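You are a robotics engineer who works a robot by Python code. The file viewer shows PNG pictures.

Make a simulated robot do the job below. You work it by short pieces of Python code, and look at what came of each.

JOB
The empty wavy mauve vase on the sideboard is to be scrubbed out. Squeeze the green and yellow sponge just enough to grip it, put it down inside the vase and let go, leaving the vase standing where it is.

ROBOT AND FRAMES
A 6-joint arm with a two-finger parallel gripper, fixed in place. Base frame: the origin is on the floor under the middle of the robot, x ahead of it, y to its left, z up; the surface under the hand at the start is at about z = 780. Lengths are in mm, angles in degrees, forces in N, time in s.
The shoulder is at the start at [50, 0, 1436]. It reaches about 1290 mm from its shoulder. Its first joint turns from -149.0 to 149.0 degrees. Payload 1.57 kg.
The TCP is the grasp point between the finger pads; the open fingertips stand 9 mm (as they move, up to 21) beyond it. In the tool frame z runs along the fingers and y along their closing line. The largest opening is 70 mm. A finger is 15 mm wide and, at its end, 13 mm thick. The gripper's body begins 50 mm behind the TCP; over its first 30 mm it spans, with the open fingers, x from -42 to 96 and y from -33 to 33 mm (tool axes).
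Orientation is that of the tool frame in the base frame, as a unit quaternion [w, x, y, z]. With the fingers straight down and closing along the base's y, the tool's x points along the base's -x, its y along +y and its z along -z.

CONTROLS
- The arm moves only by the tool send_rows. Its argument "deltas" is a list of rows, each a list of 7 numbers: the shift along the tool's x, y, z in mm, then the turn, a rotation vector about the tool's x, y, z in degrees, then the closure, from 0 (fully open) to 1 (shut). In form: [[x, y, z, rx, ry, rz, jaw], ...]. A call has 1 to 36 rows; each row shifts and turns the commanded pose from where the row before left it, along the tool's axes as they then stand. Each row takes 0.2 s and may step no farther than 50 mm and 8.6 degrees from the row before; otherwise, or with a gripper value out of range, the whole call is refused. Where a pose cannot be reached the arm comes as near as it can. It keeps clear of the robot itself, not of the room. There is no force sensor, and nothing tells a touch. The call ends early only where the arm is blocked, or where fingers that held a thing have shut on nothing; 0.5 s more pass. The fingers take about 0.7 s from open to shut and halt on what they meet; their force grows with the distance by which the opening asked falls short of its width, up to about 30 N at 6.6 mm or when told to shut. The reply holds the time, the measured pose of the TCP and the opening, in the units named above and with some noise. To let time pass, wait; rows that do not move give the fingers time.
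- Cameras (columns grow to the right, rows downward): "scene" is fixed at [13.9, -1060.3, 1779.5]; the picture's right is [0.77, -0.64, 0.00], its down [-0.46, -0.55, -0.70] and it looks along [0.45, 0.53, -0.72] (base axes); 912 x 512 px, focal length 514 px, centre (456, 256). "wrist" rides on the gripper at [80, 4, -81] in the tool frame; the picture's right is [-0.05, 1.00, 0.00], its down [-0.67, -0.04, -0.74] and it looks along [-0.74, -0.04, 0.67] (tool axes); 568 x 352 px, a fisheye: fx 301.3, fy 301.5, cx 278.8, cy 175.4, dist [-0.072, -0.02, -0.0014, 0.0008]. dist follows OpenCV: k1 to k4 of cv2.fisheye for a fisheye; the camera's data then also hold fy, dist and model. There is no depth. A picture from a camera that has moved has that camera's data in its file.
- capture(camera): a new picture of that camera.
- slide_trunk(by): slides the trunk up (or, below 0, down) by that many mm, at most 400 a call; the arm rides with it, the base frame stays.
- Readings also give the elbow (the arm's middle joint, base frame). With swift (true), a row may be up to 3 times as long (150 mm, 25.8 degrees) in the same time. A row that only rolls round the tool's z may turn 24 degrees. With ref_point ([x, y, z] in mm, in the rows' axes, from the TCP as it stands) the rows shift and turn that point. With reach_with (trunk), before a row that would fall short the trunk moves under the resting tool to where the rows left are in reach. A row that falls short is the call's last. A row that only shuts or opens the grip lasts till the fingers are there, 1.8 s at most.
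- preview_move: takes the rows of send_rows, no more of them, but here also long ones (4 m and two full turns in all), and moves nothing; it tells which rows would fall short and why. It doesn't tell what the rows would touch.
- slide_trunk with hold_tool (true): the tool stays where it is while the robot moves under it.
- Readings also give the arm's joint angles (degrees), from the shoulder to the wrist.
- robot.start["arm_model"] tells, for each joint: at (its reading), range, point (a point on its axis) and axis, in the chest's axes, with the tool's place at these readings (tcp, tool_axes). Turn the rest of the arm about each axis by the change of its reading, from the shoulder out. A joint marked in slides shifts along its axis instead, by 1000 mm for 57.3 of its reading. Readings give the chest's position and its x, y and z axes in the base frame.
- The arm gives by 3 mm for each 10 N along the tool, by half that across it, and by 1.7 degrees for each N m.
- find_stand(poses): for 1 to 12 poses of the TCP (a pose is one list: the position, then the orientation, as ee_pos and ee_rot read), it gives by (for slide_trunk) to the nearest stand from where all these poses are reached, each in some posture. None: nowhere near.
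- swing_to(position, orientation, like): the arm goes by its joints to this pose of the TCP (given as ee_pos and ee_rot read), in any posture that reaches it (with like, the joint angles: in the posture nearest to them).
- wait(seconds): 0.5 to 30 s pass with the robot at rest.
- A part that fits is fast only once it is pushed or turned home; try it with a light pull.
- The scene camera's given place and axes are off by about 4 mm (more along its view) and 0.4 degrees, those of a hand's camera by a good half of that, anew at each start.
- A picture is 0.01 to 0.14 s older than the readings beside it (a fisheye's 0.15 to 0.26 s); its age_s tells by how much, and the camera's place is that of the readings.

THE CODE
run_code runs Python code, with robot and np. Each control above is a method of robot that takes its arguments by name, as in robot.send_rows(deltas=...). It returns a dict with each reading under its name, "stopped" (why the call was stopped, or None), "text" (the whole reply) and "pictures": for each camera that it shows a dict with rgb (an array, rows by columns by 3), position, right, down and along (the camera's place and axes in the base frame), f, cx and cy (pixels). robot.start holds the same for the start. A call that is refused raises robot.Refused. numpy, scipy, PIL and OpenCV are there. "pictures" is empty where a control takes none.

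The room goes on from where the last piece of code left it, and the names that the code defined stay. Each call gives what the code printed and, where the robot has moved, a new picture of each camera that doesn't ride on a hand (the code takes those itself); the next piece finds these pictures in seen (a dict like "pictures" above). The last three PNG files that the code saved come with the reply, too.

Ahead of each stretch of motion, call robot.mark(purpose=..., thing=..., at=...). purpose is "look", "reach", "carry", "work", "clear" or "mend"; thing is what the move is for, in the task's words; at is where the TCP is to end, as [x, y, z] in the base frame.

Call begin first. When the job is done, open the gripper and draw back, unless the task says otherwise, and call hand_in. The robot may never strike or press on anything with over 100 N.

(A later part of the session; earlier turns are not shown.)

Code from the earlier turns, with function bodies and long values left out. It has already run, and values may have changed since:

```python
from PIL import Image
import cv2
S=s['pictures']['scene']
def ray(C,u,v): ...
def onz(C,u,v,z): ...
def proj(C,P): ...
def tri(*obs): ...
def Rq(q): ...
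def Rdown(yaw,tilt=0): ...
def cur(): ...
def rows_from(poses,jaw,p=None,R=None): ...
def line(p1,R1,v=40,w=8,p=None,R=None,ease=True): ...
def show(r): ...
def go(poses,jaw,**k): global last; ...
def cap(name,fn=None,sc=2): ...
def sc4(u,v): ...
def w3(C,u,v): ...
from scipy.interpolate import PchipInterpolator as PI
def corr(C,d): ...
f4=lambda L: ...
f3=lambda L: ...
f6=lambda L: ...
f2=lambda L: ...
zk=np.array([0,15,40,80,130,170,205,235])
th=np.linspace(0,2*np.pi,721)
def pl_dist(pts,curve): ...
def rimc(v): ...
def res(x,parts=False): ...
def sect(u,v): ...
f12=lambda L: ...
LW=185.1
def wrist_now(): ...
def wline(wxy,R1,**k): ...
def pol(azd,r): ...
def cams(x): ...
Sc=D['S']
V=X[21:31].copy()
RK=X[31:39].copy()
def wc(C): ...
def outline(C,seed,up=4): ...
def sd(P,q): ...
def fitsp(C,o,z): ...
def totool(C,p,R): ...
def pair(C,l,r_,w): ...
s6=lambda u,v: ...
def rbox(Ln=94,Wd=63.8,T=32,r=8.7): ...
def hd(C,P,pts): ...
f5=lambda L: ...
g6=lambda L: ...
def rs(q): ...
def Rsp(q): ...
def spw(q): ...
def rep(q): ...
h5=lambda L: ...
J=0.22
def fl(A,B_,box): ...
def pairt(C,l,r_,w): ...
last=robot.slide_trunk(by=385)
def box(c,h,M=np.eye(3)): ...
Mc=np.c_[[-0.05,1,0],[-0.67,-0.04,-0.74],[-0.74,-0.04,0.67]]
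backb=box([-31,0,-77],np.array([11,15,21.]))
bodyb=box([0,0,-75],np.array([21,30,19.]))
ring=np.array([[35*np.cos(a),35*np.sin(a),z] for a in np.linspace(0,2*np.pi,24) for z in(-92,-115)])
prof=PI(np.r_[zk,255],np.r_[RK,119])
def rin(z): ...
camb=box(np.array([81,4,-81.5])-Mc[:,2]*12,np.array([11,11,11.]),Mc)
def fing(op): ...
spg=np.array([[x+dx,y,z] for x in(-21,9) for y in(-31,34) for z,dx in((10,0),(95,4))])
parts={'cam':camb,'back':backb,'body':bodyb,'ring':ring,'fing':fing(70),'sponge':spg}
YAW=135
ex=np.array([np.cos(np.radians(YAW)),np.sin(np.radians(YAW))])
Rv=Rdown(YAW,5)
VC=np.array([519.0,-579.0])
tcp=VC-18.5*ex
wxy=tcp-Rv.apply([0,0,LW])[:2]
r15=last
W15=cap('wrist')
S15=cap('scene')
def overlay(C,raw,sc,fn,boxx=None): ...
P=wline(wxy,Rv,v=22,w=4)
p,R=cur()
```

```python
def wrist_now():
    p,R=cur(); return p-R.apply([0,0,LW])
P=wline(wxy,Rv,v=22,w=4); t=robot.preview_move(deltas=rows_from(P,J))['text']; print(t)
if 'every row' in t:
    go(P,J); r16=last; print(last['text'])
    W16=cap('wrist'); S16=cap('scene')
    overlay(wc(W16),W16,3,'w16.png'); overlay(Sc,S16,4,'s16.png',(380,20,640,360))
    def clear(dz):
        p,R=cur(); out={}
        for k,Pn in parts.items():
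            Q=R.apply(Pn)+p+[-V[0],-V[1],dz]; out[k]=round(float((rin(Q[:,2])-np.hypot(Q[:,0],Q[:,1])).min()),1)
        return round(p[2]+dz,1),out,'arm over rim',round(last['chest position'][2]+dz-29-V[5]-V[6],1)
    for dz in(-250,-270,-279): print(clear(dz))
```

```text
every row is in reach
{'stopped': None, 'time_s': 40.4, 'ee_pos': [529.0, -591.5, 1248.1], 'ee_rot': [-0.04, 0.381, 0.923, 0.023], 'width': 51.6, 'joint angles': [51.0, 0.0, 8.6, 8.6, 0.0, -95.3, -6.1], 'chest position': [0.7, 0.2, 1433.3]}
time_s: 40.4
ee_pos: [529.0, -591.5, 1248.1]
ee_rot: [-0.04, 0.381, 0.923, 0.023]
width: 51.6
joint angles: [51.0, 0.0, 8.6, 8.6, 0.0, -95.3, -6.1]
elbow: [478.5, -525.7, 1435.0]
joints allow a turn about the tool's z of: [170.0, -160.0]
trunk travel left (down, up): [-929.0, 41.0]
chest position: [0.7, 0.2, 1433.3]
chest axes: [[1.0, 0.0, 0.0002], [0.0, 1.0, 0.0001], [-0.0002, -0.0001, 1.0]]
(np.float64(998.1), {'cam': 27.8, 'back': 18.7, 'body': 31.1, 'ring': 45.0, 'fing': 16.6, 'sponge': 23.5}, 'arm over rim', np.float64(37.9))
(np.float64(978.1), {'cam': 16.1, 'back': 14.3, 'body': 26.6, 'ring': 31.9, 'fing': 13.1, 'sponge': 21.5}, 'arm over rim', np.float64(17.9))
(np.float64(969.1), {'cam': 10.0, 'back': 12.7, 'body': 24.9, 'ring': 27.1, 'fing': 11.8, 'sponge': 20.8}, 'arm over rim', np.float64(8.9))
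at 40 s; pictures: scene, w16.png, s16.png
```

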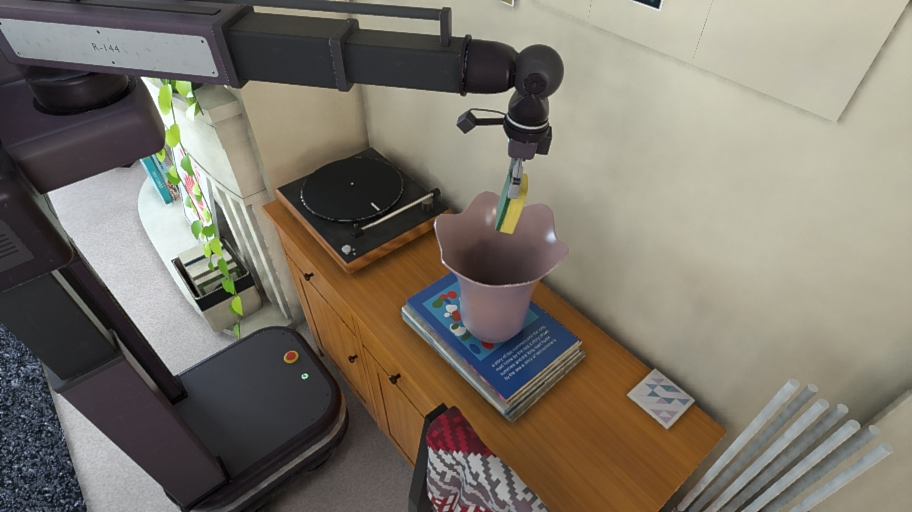

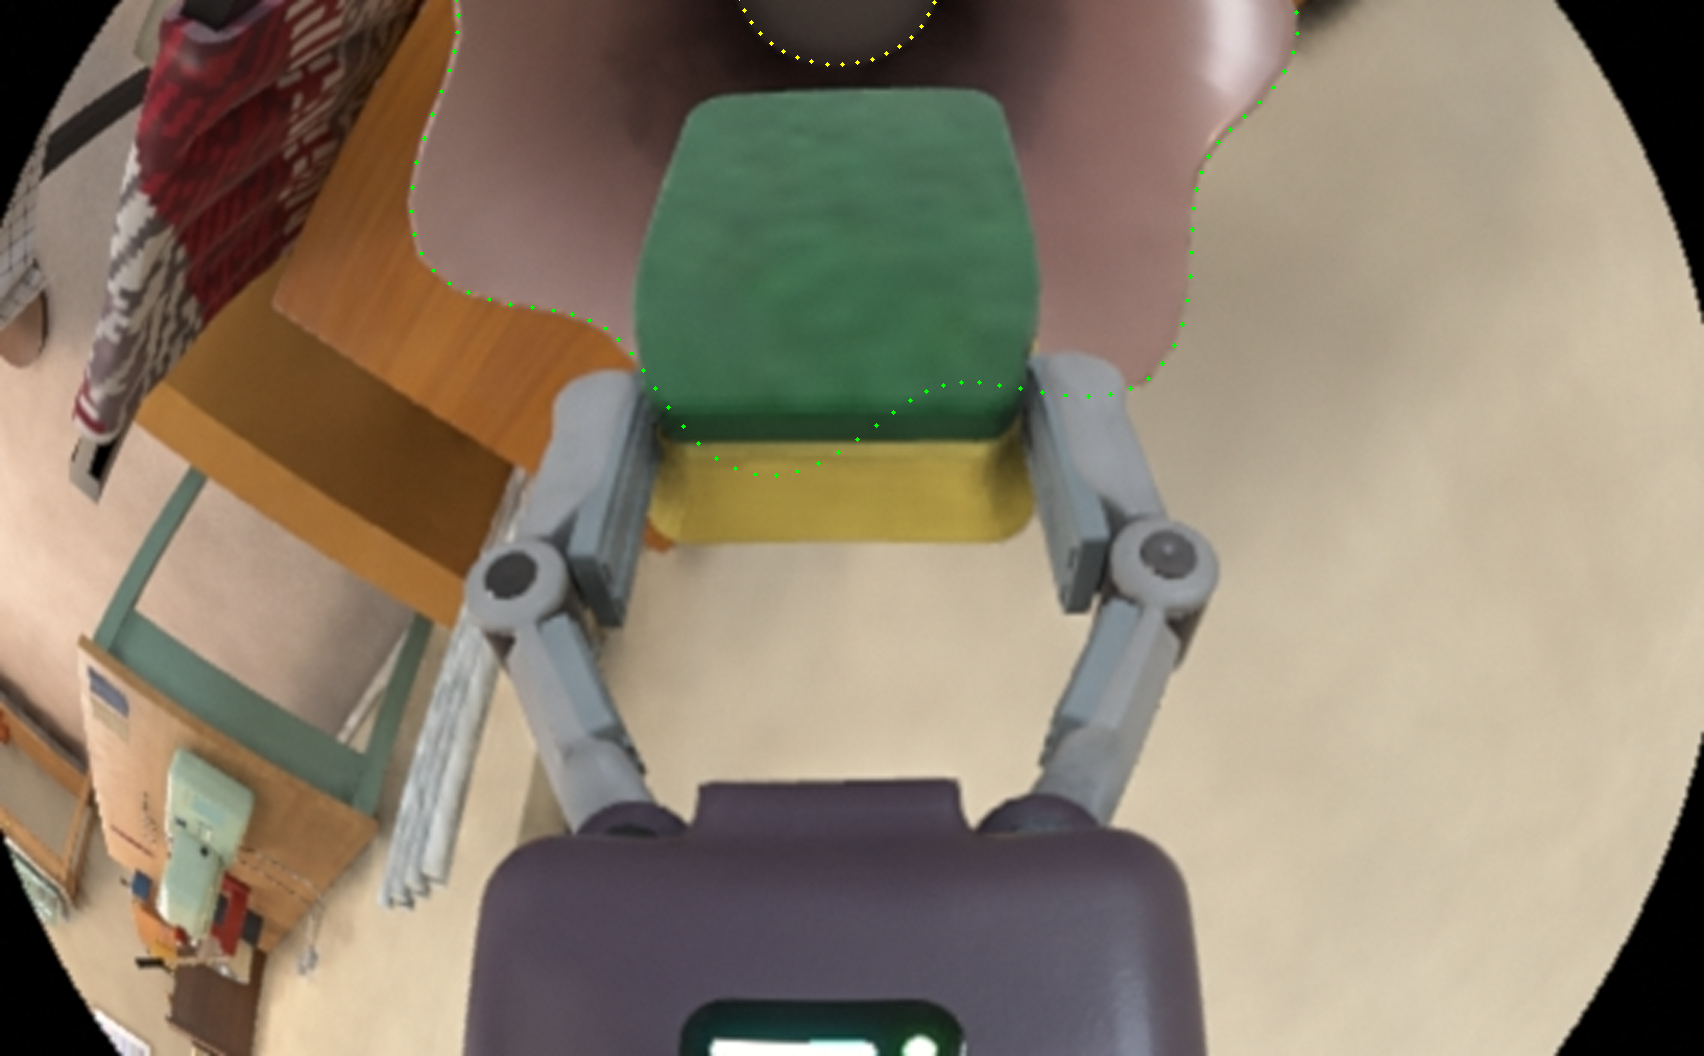

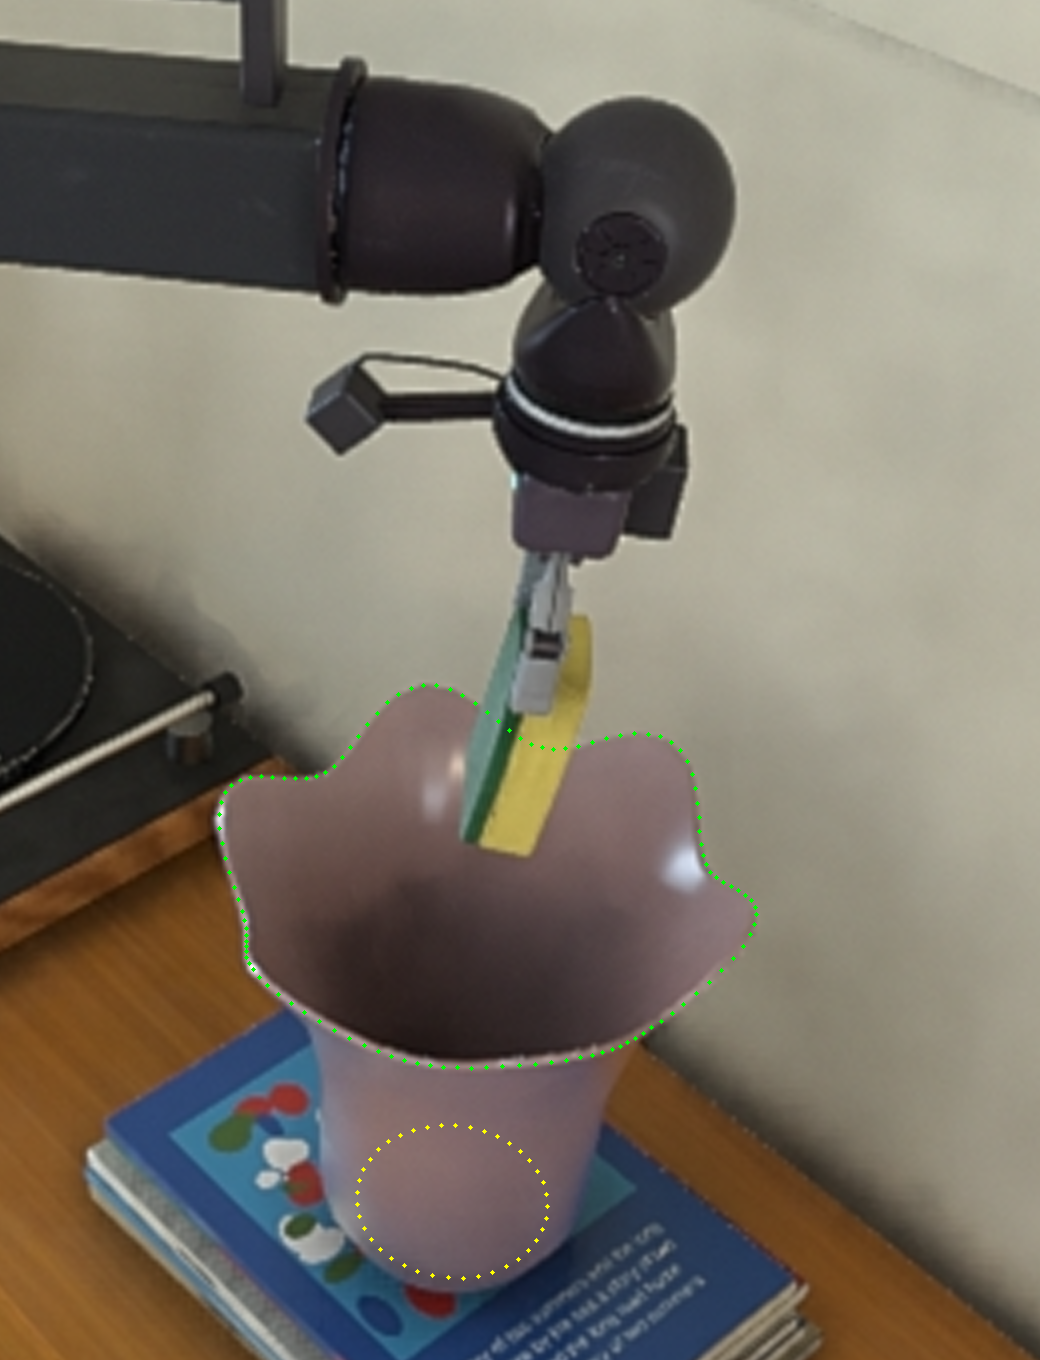

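```python
robot.mark(purpose='carry',thing='green and yellow sponge',at=[529,-591.5,971])
last=robot.slide_trunk(by=-250); show(last); r17=last
W17=cap('wrist'); S17=cap('scene')
Wb=dict(W17); Wb['rgb']=(255*(W17['rgb']/255.)**.6).astype(np.uint8)
overlay(wc(W17),Wb,3,'w17.png'); overlay(Sc,S17,5,'s17.png',(360,120,620,360))
for dz in(0,-26,-29): print(clear(dz))
```

```text
{'stopped': None, 'time_s': 43.7, 'ee_pos': [529.3, -591.8, 999.0], 'ee_rot': [-0.038, 0.381, 0.924, 0.021], 'width': 51.6, 'joint angles': [51.0, 0.0, 8.5, 8.5, 0.0, -95.1, -6.2], 'chest position': [-0.5, 0.1, 1183.9]}
(np.float64(999.0), {'cam': 28.0, 'back': 18.9, 'body': 31.4, 'ring': 45.7, 'fing': 16.7, 'sponge': 23.2}, 'arm over rim', np.float64(38.5))
(np.float64(973.0), {'cam': 12.2, 'back': 13.3, 'body': 25.6, 'ring': 29.1, 'fing': 12.3, 'sponge': 20.7}, 'arm over rim', np.float64(12.5))
(np.float64(970.0), {'cam': 10.2, 'back': 12.8, 'body': 25.1, 'ring': 27.7, 'fing': 11.8, 'sponge': 20.5}, 'arm over rim', np.float64(9.5))
at 44 s; pictures: scene, w17.png, s17.png
```

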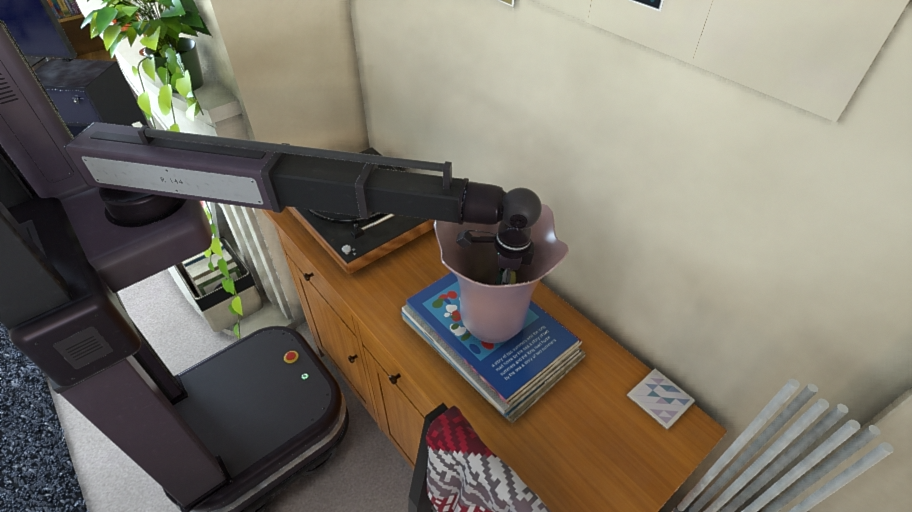

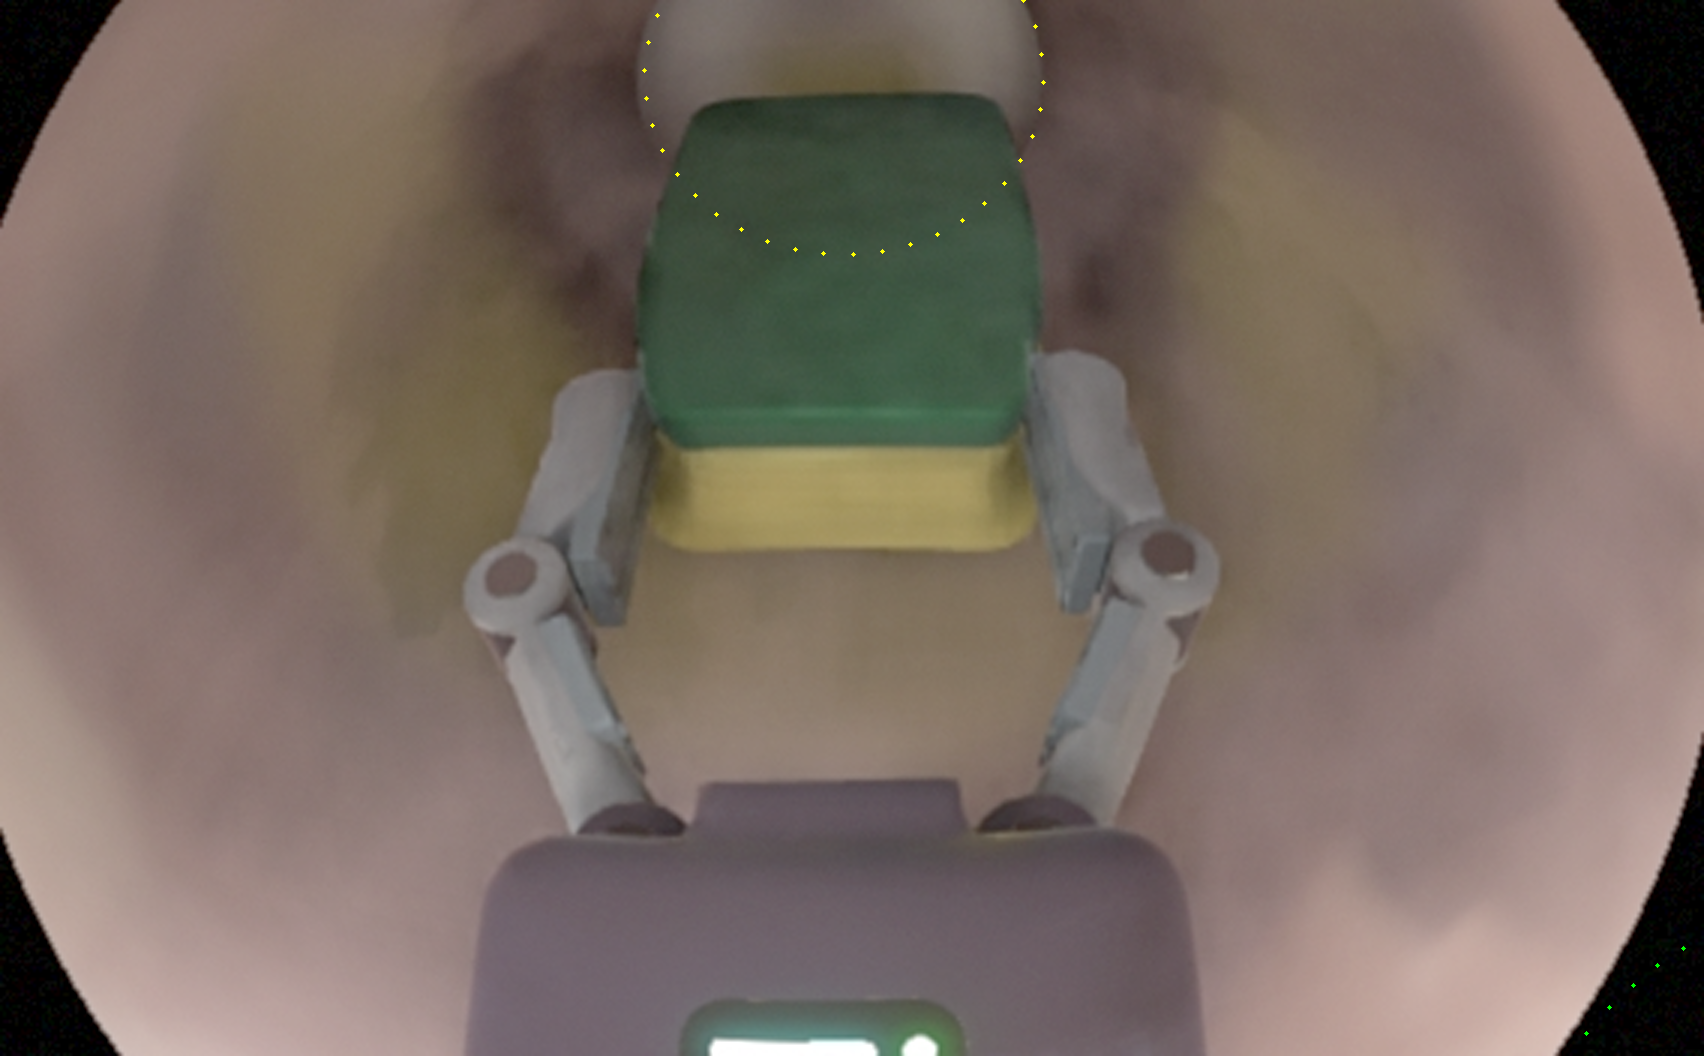

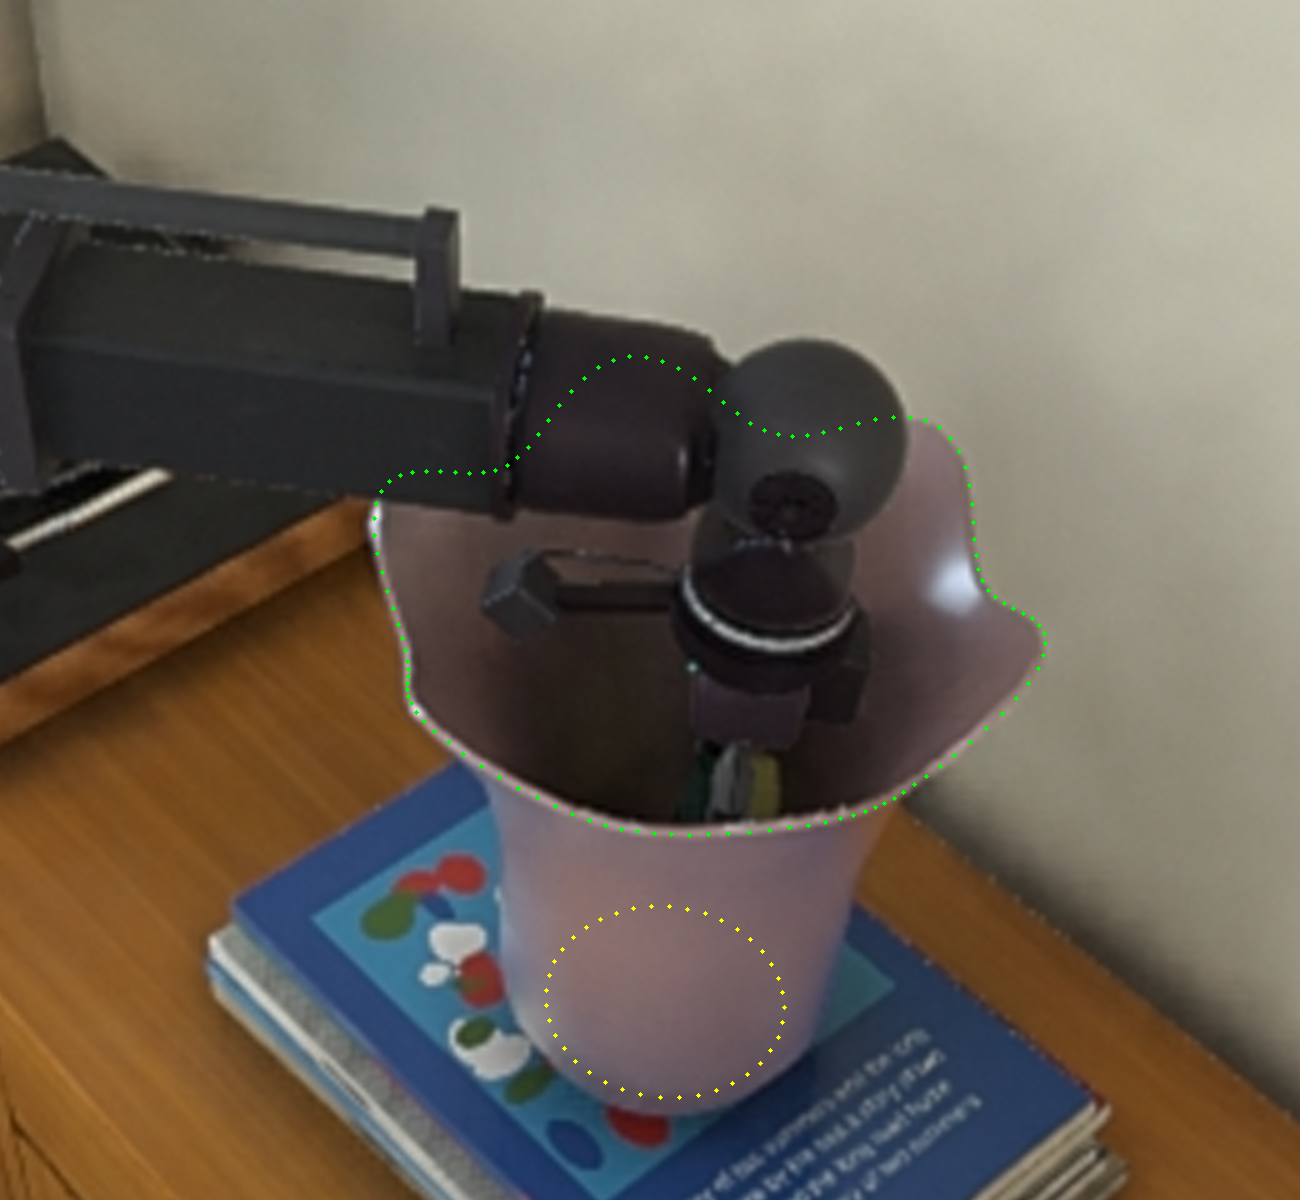

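```python
last=robot.slide_trunk(by=-28); show(last)
W18=cap('wrist'); S18=cap('scene'); print(clear(0))
def brt(Wx): return (255*(Wx['rgb']/255.)**.6).astype(np.uint8)
if last['stopped'] is None:
    robot.mark(purpose='clear',thing='green and yellow sponge',at=[529,-591.5,1220])
    last=robot.send_rows(deltas=[[0,0,0,0,0,0,0]]); show(last)
    W19=cap('wrist'); S19=cap('scene')
    Image.fromarray(np.vstack([brt(W18),brt(W19)])).resize((1136,1408),Image.LANCZOS).save('w19.png')
    overlay(Sc,S19,5,'s19.png',(360,120,620,360))
```

```text
{'stopped': None, 'time_s': 44.7, 'ee_pos': [529.8, -591.5, 970.5], 'ee_rot': [-0.038, 0.381, 0.924, 0.021], 'width': 51.6, 'joint angles': [51.0, 0.0, 8.5, 8.5, 0.0, -95.1, -6.2], 'chest position': [0.3, -0.3, 1154.6]}
(np.float64(970.5), {'cam': 10.7, 'back': 12.9, 'body': 25.4, 'ring': 27.8, 'fing': 12.3, 'sponge': 20.8}, 'arm over rim', np.float64(9.2))
{'stopped': None, 'time_s': 45.4, 'ee_pos': [531.4, -593.0, 969.7], 'ee_rot': [-0.038, 0.381, 0.924, 0.021], 'width': 69.6, 'joint angles': [51.0, 0.0, 8.6, 8.6, 0.0, -95.0, -6.2], 'chest position': [0.3, -0.4, 1154.6]}
at 46 s; pictures: scene, w19.png, s19.png
```

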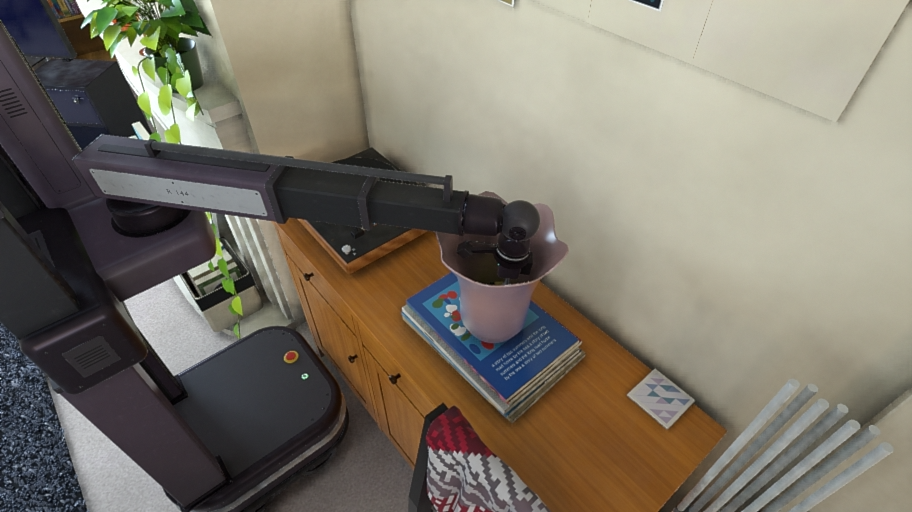

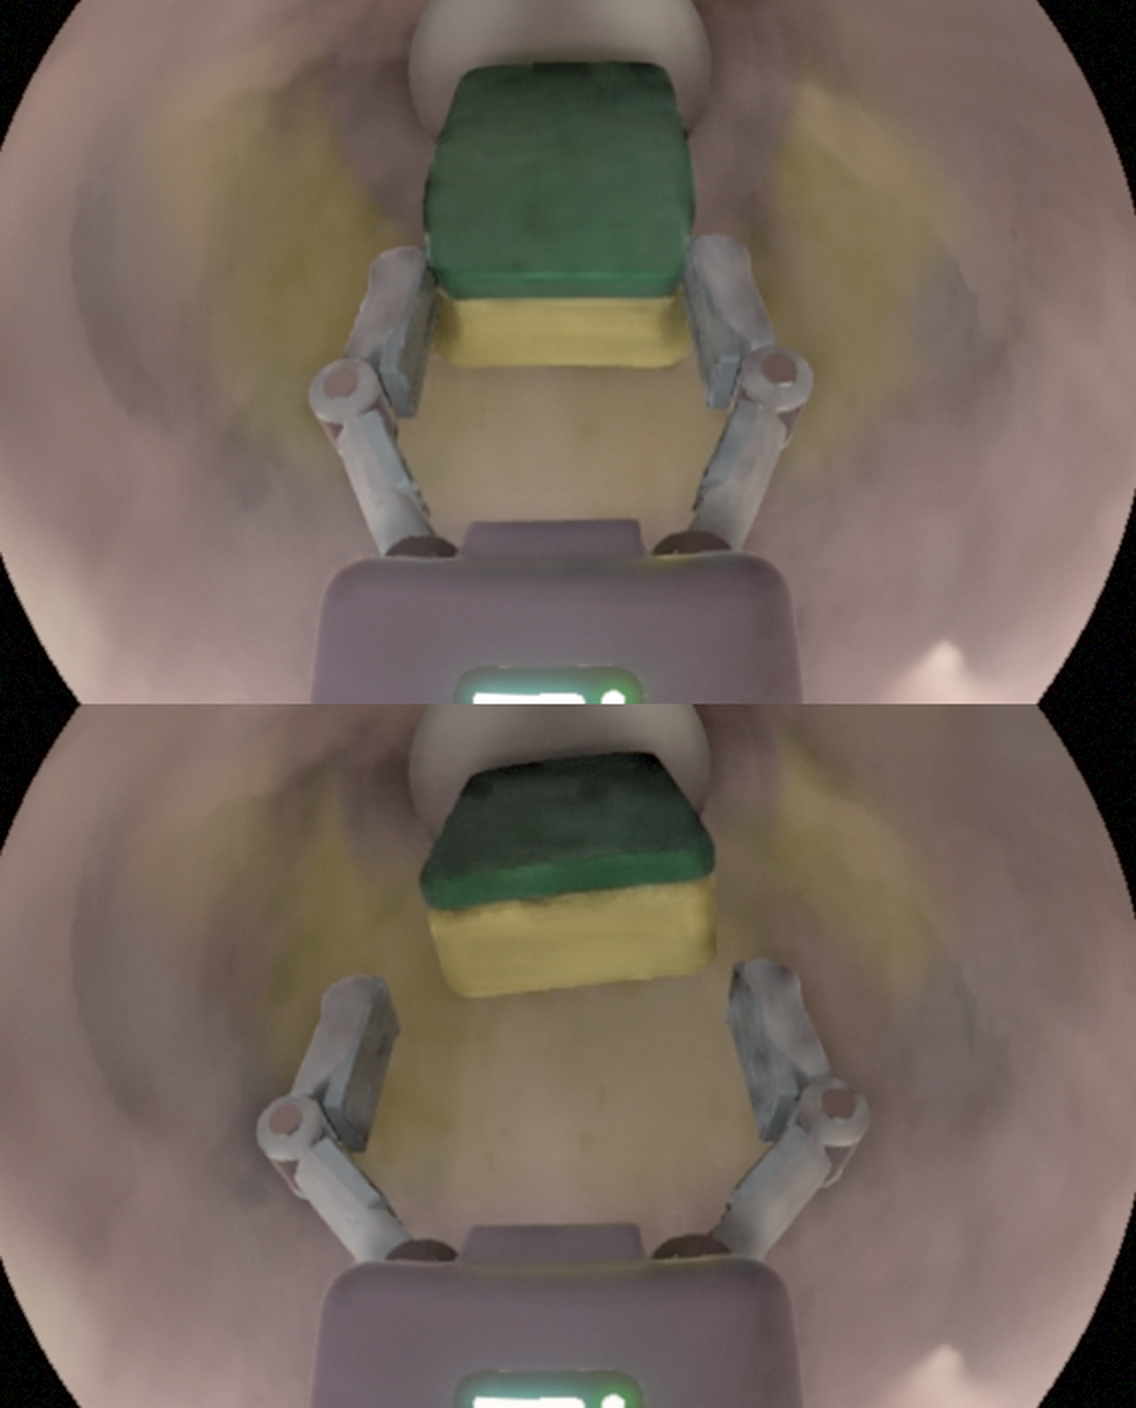

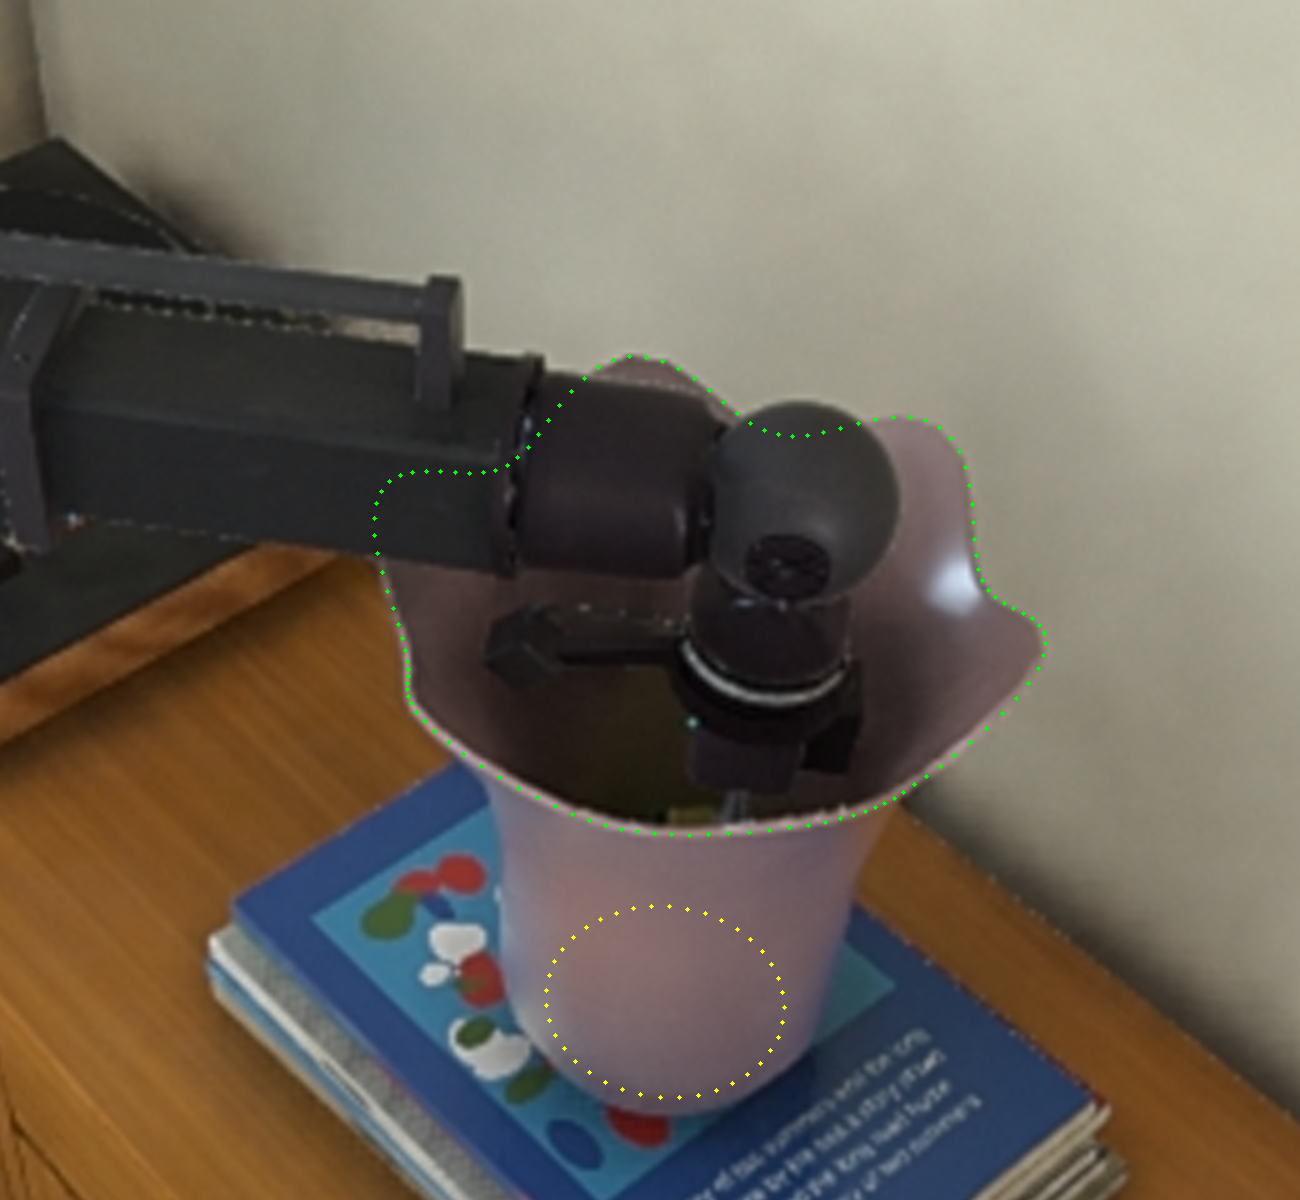

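```python
robot.mark(purpose='clear',thing='wavy mauve vase',at=[531,-593,1250])
last=robot.slide_trunk(by=280); show(last)
W20=cap('wrist'); S20=cap('scene')
Wb=dict(W20); Wb['rgb']=brt(W20); overlay(wc(W20),Wb,2,'w20.png'); overlay(Sc,S20,2,'s20.png')
d=np.abs(cv2.GaussianBlur(S20['rgb'],(3,3),0).astype(int)-cv2.GaussianBlur(S['rgb'],(3,3),0)).max(2)
Image.fromarray(np.clip(d*4,0,255).astype(np.uint8)).save('d.png')
```

```text
{'stopped': None, 'time_s': 49.0, 'ee_pos': [530.5, -591.8, 1249.8], 'ee_rot': [-0.038, 0.381, 0.924, 0.021], 'width': 69.6, 'joint angles': [50.9, 0.0, 8.6, 8.6, -0.1, -95.0, -6.2], 'chest position': [-0.1, -0.6, 1435.1]}
at 49 s; pictures: scene, w20.png, s20.png, d.png
```

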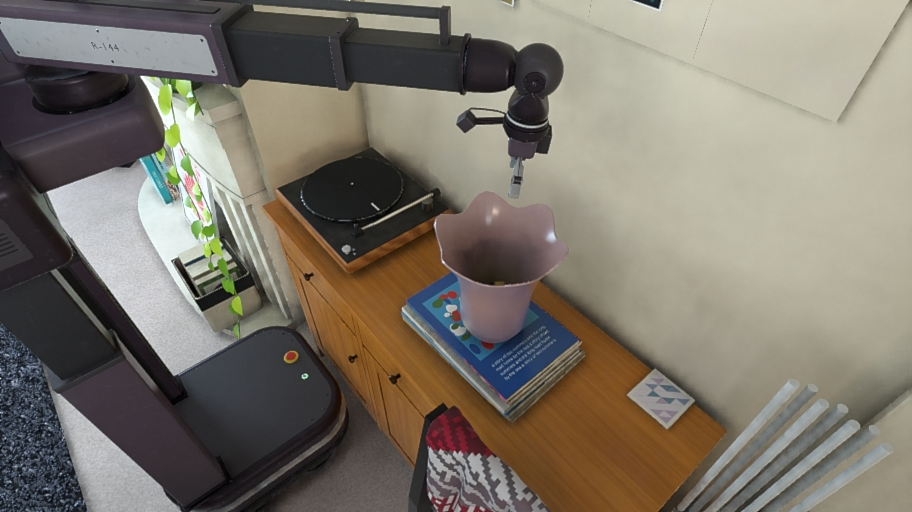

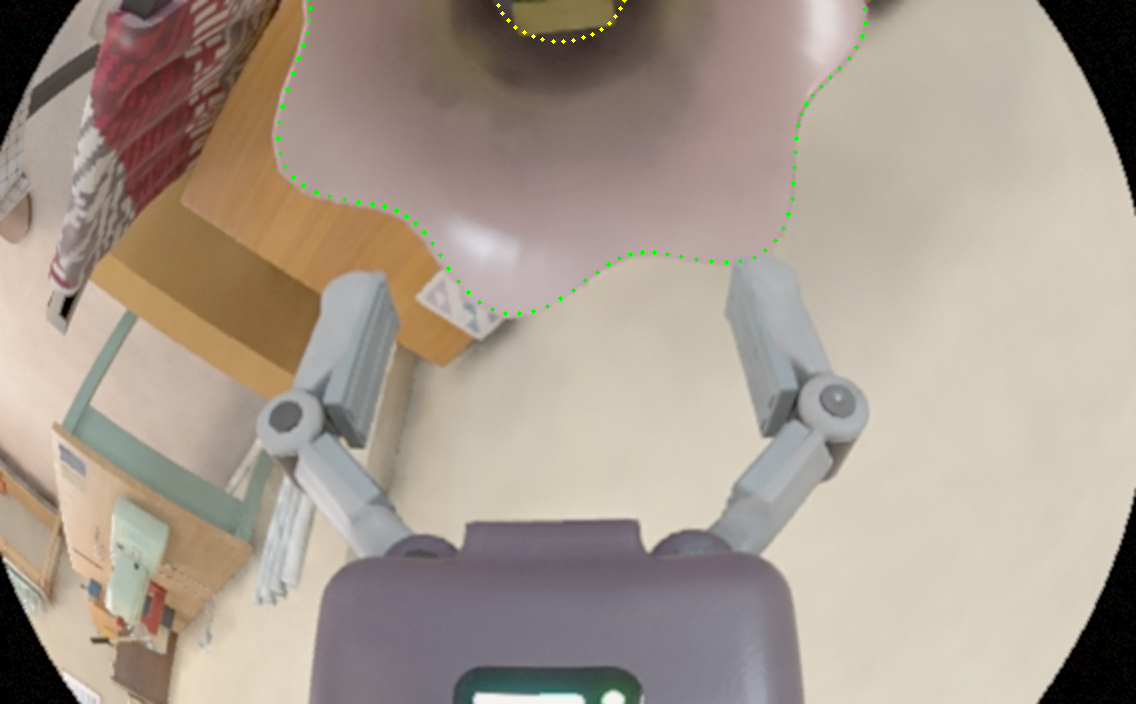

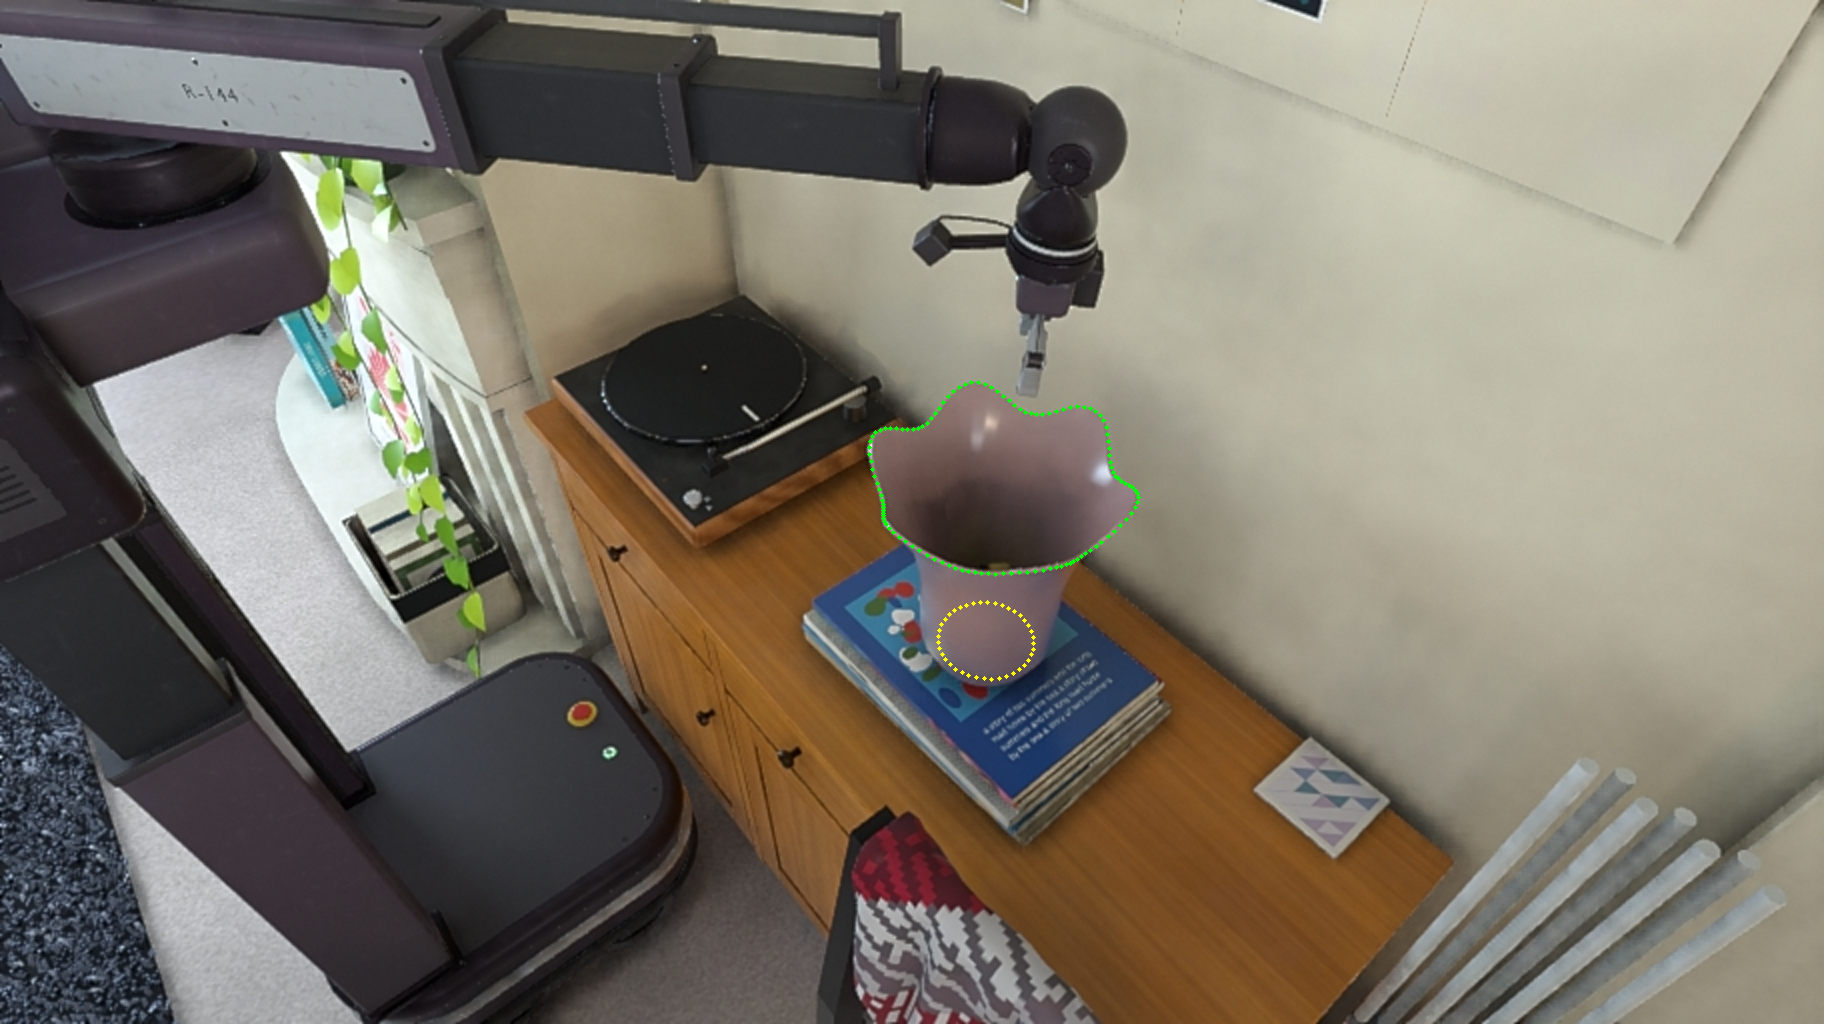

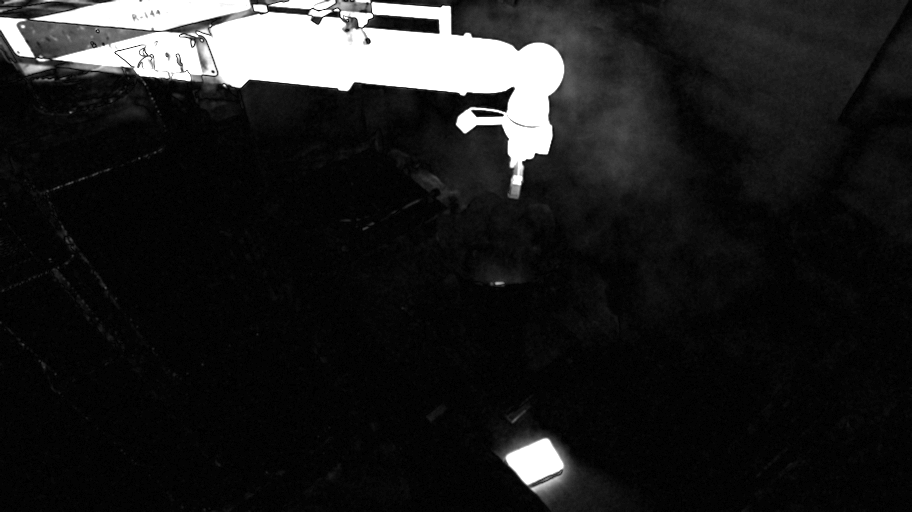

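Request:
hand_in()

```text
Handed in.
```

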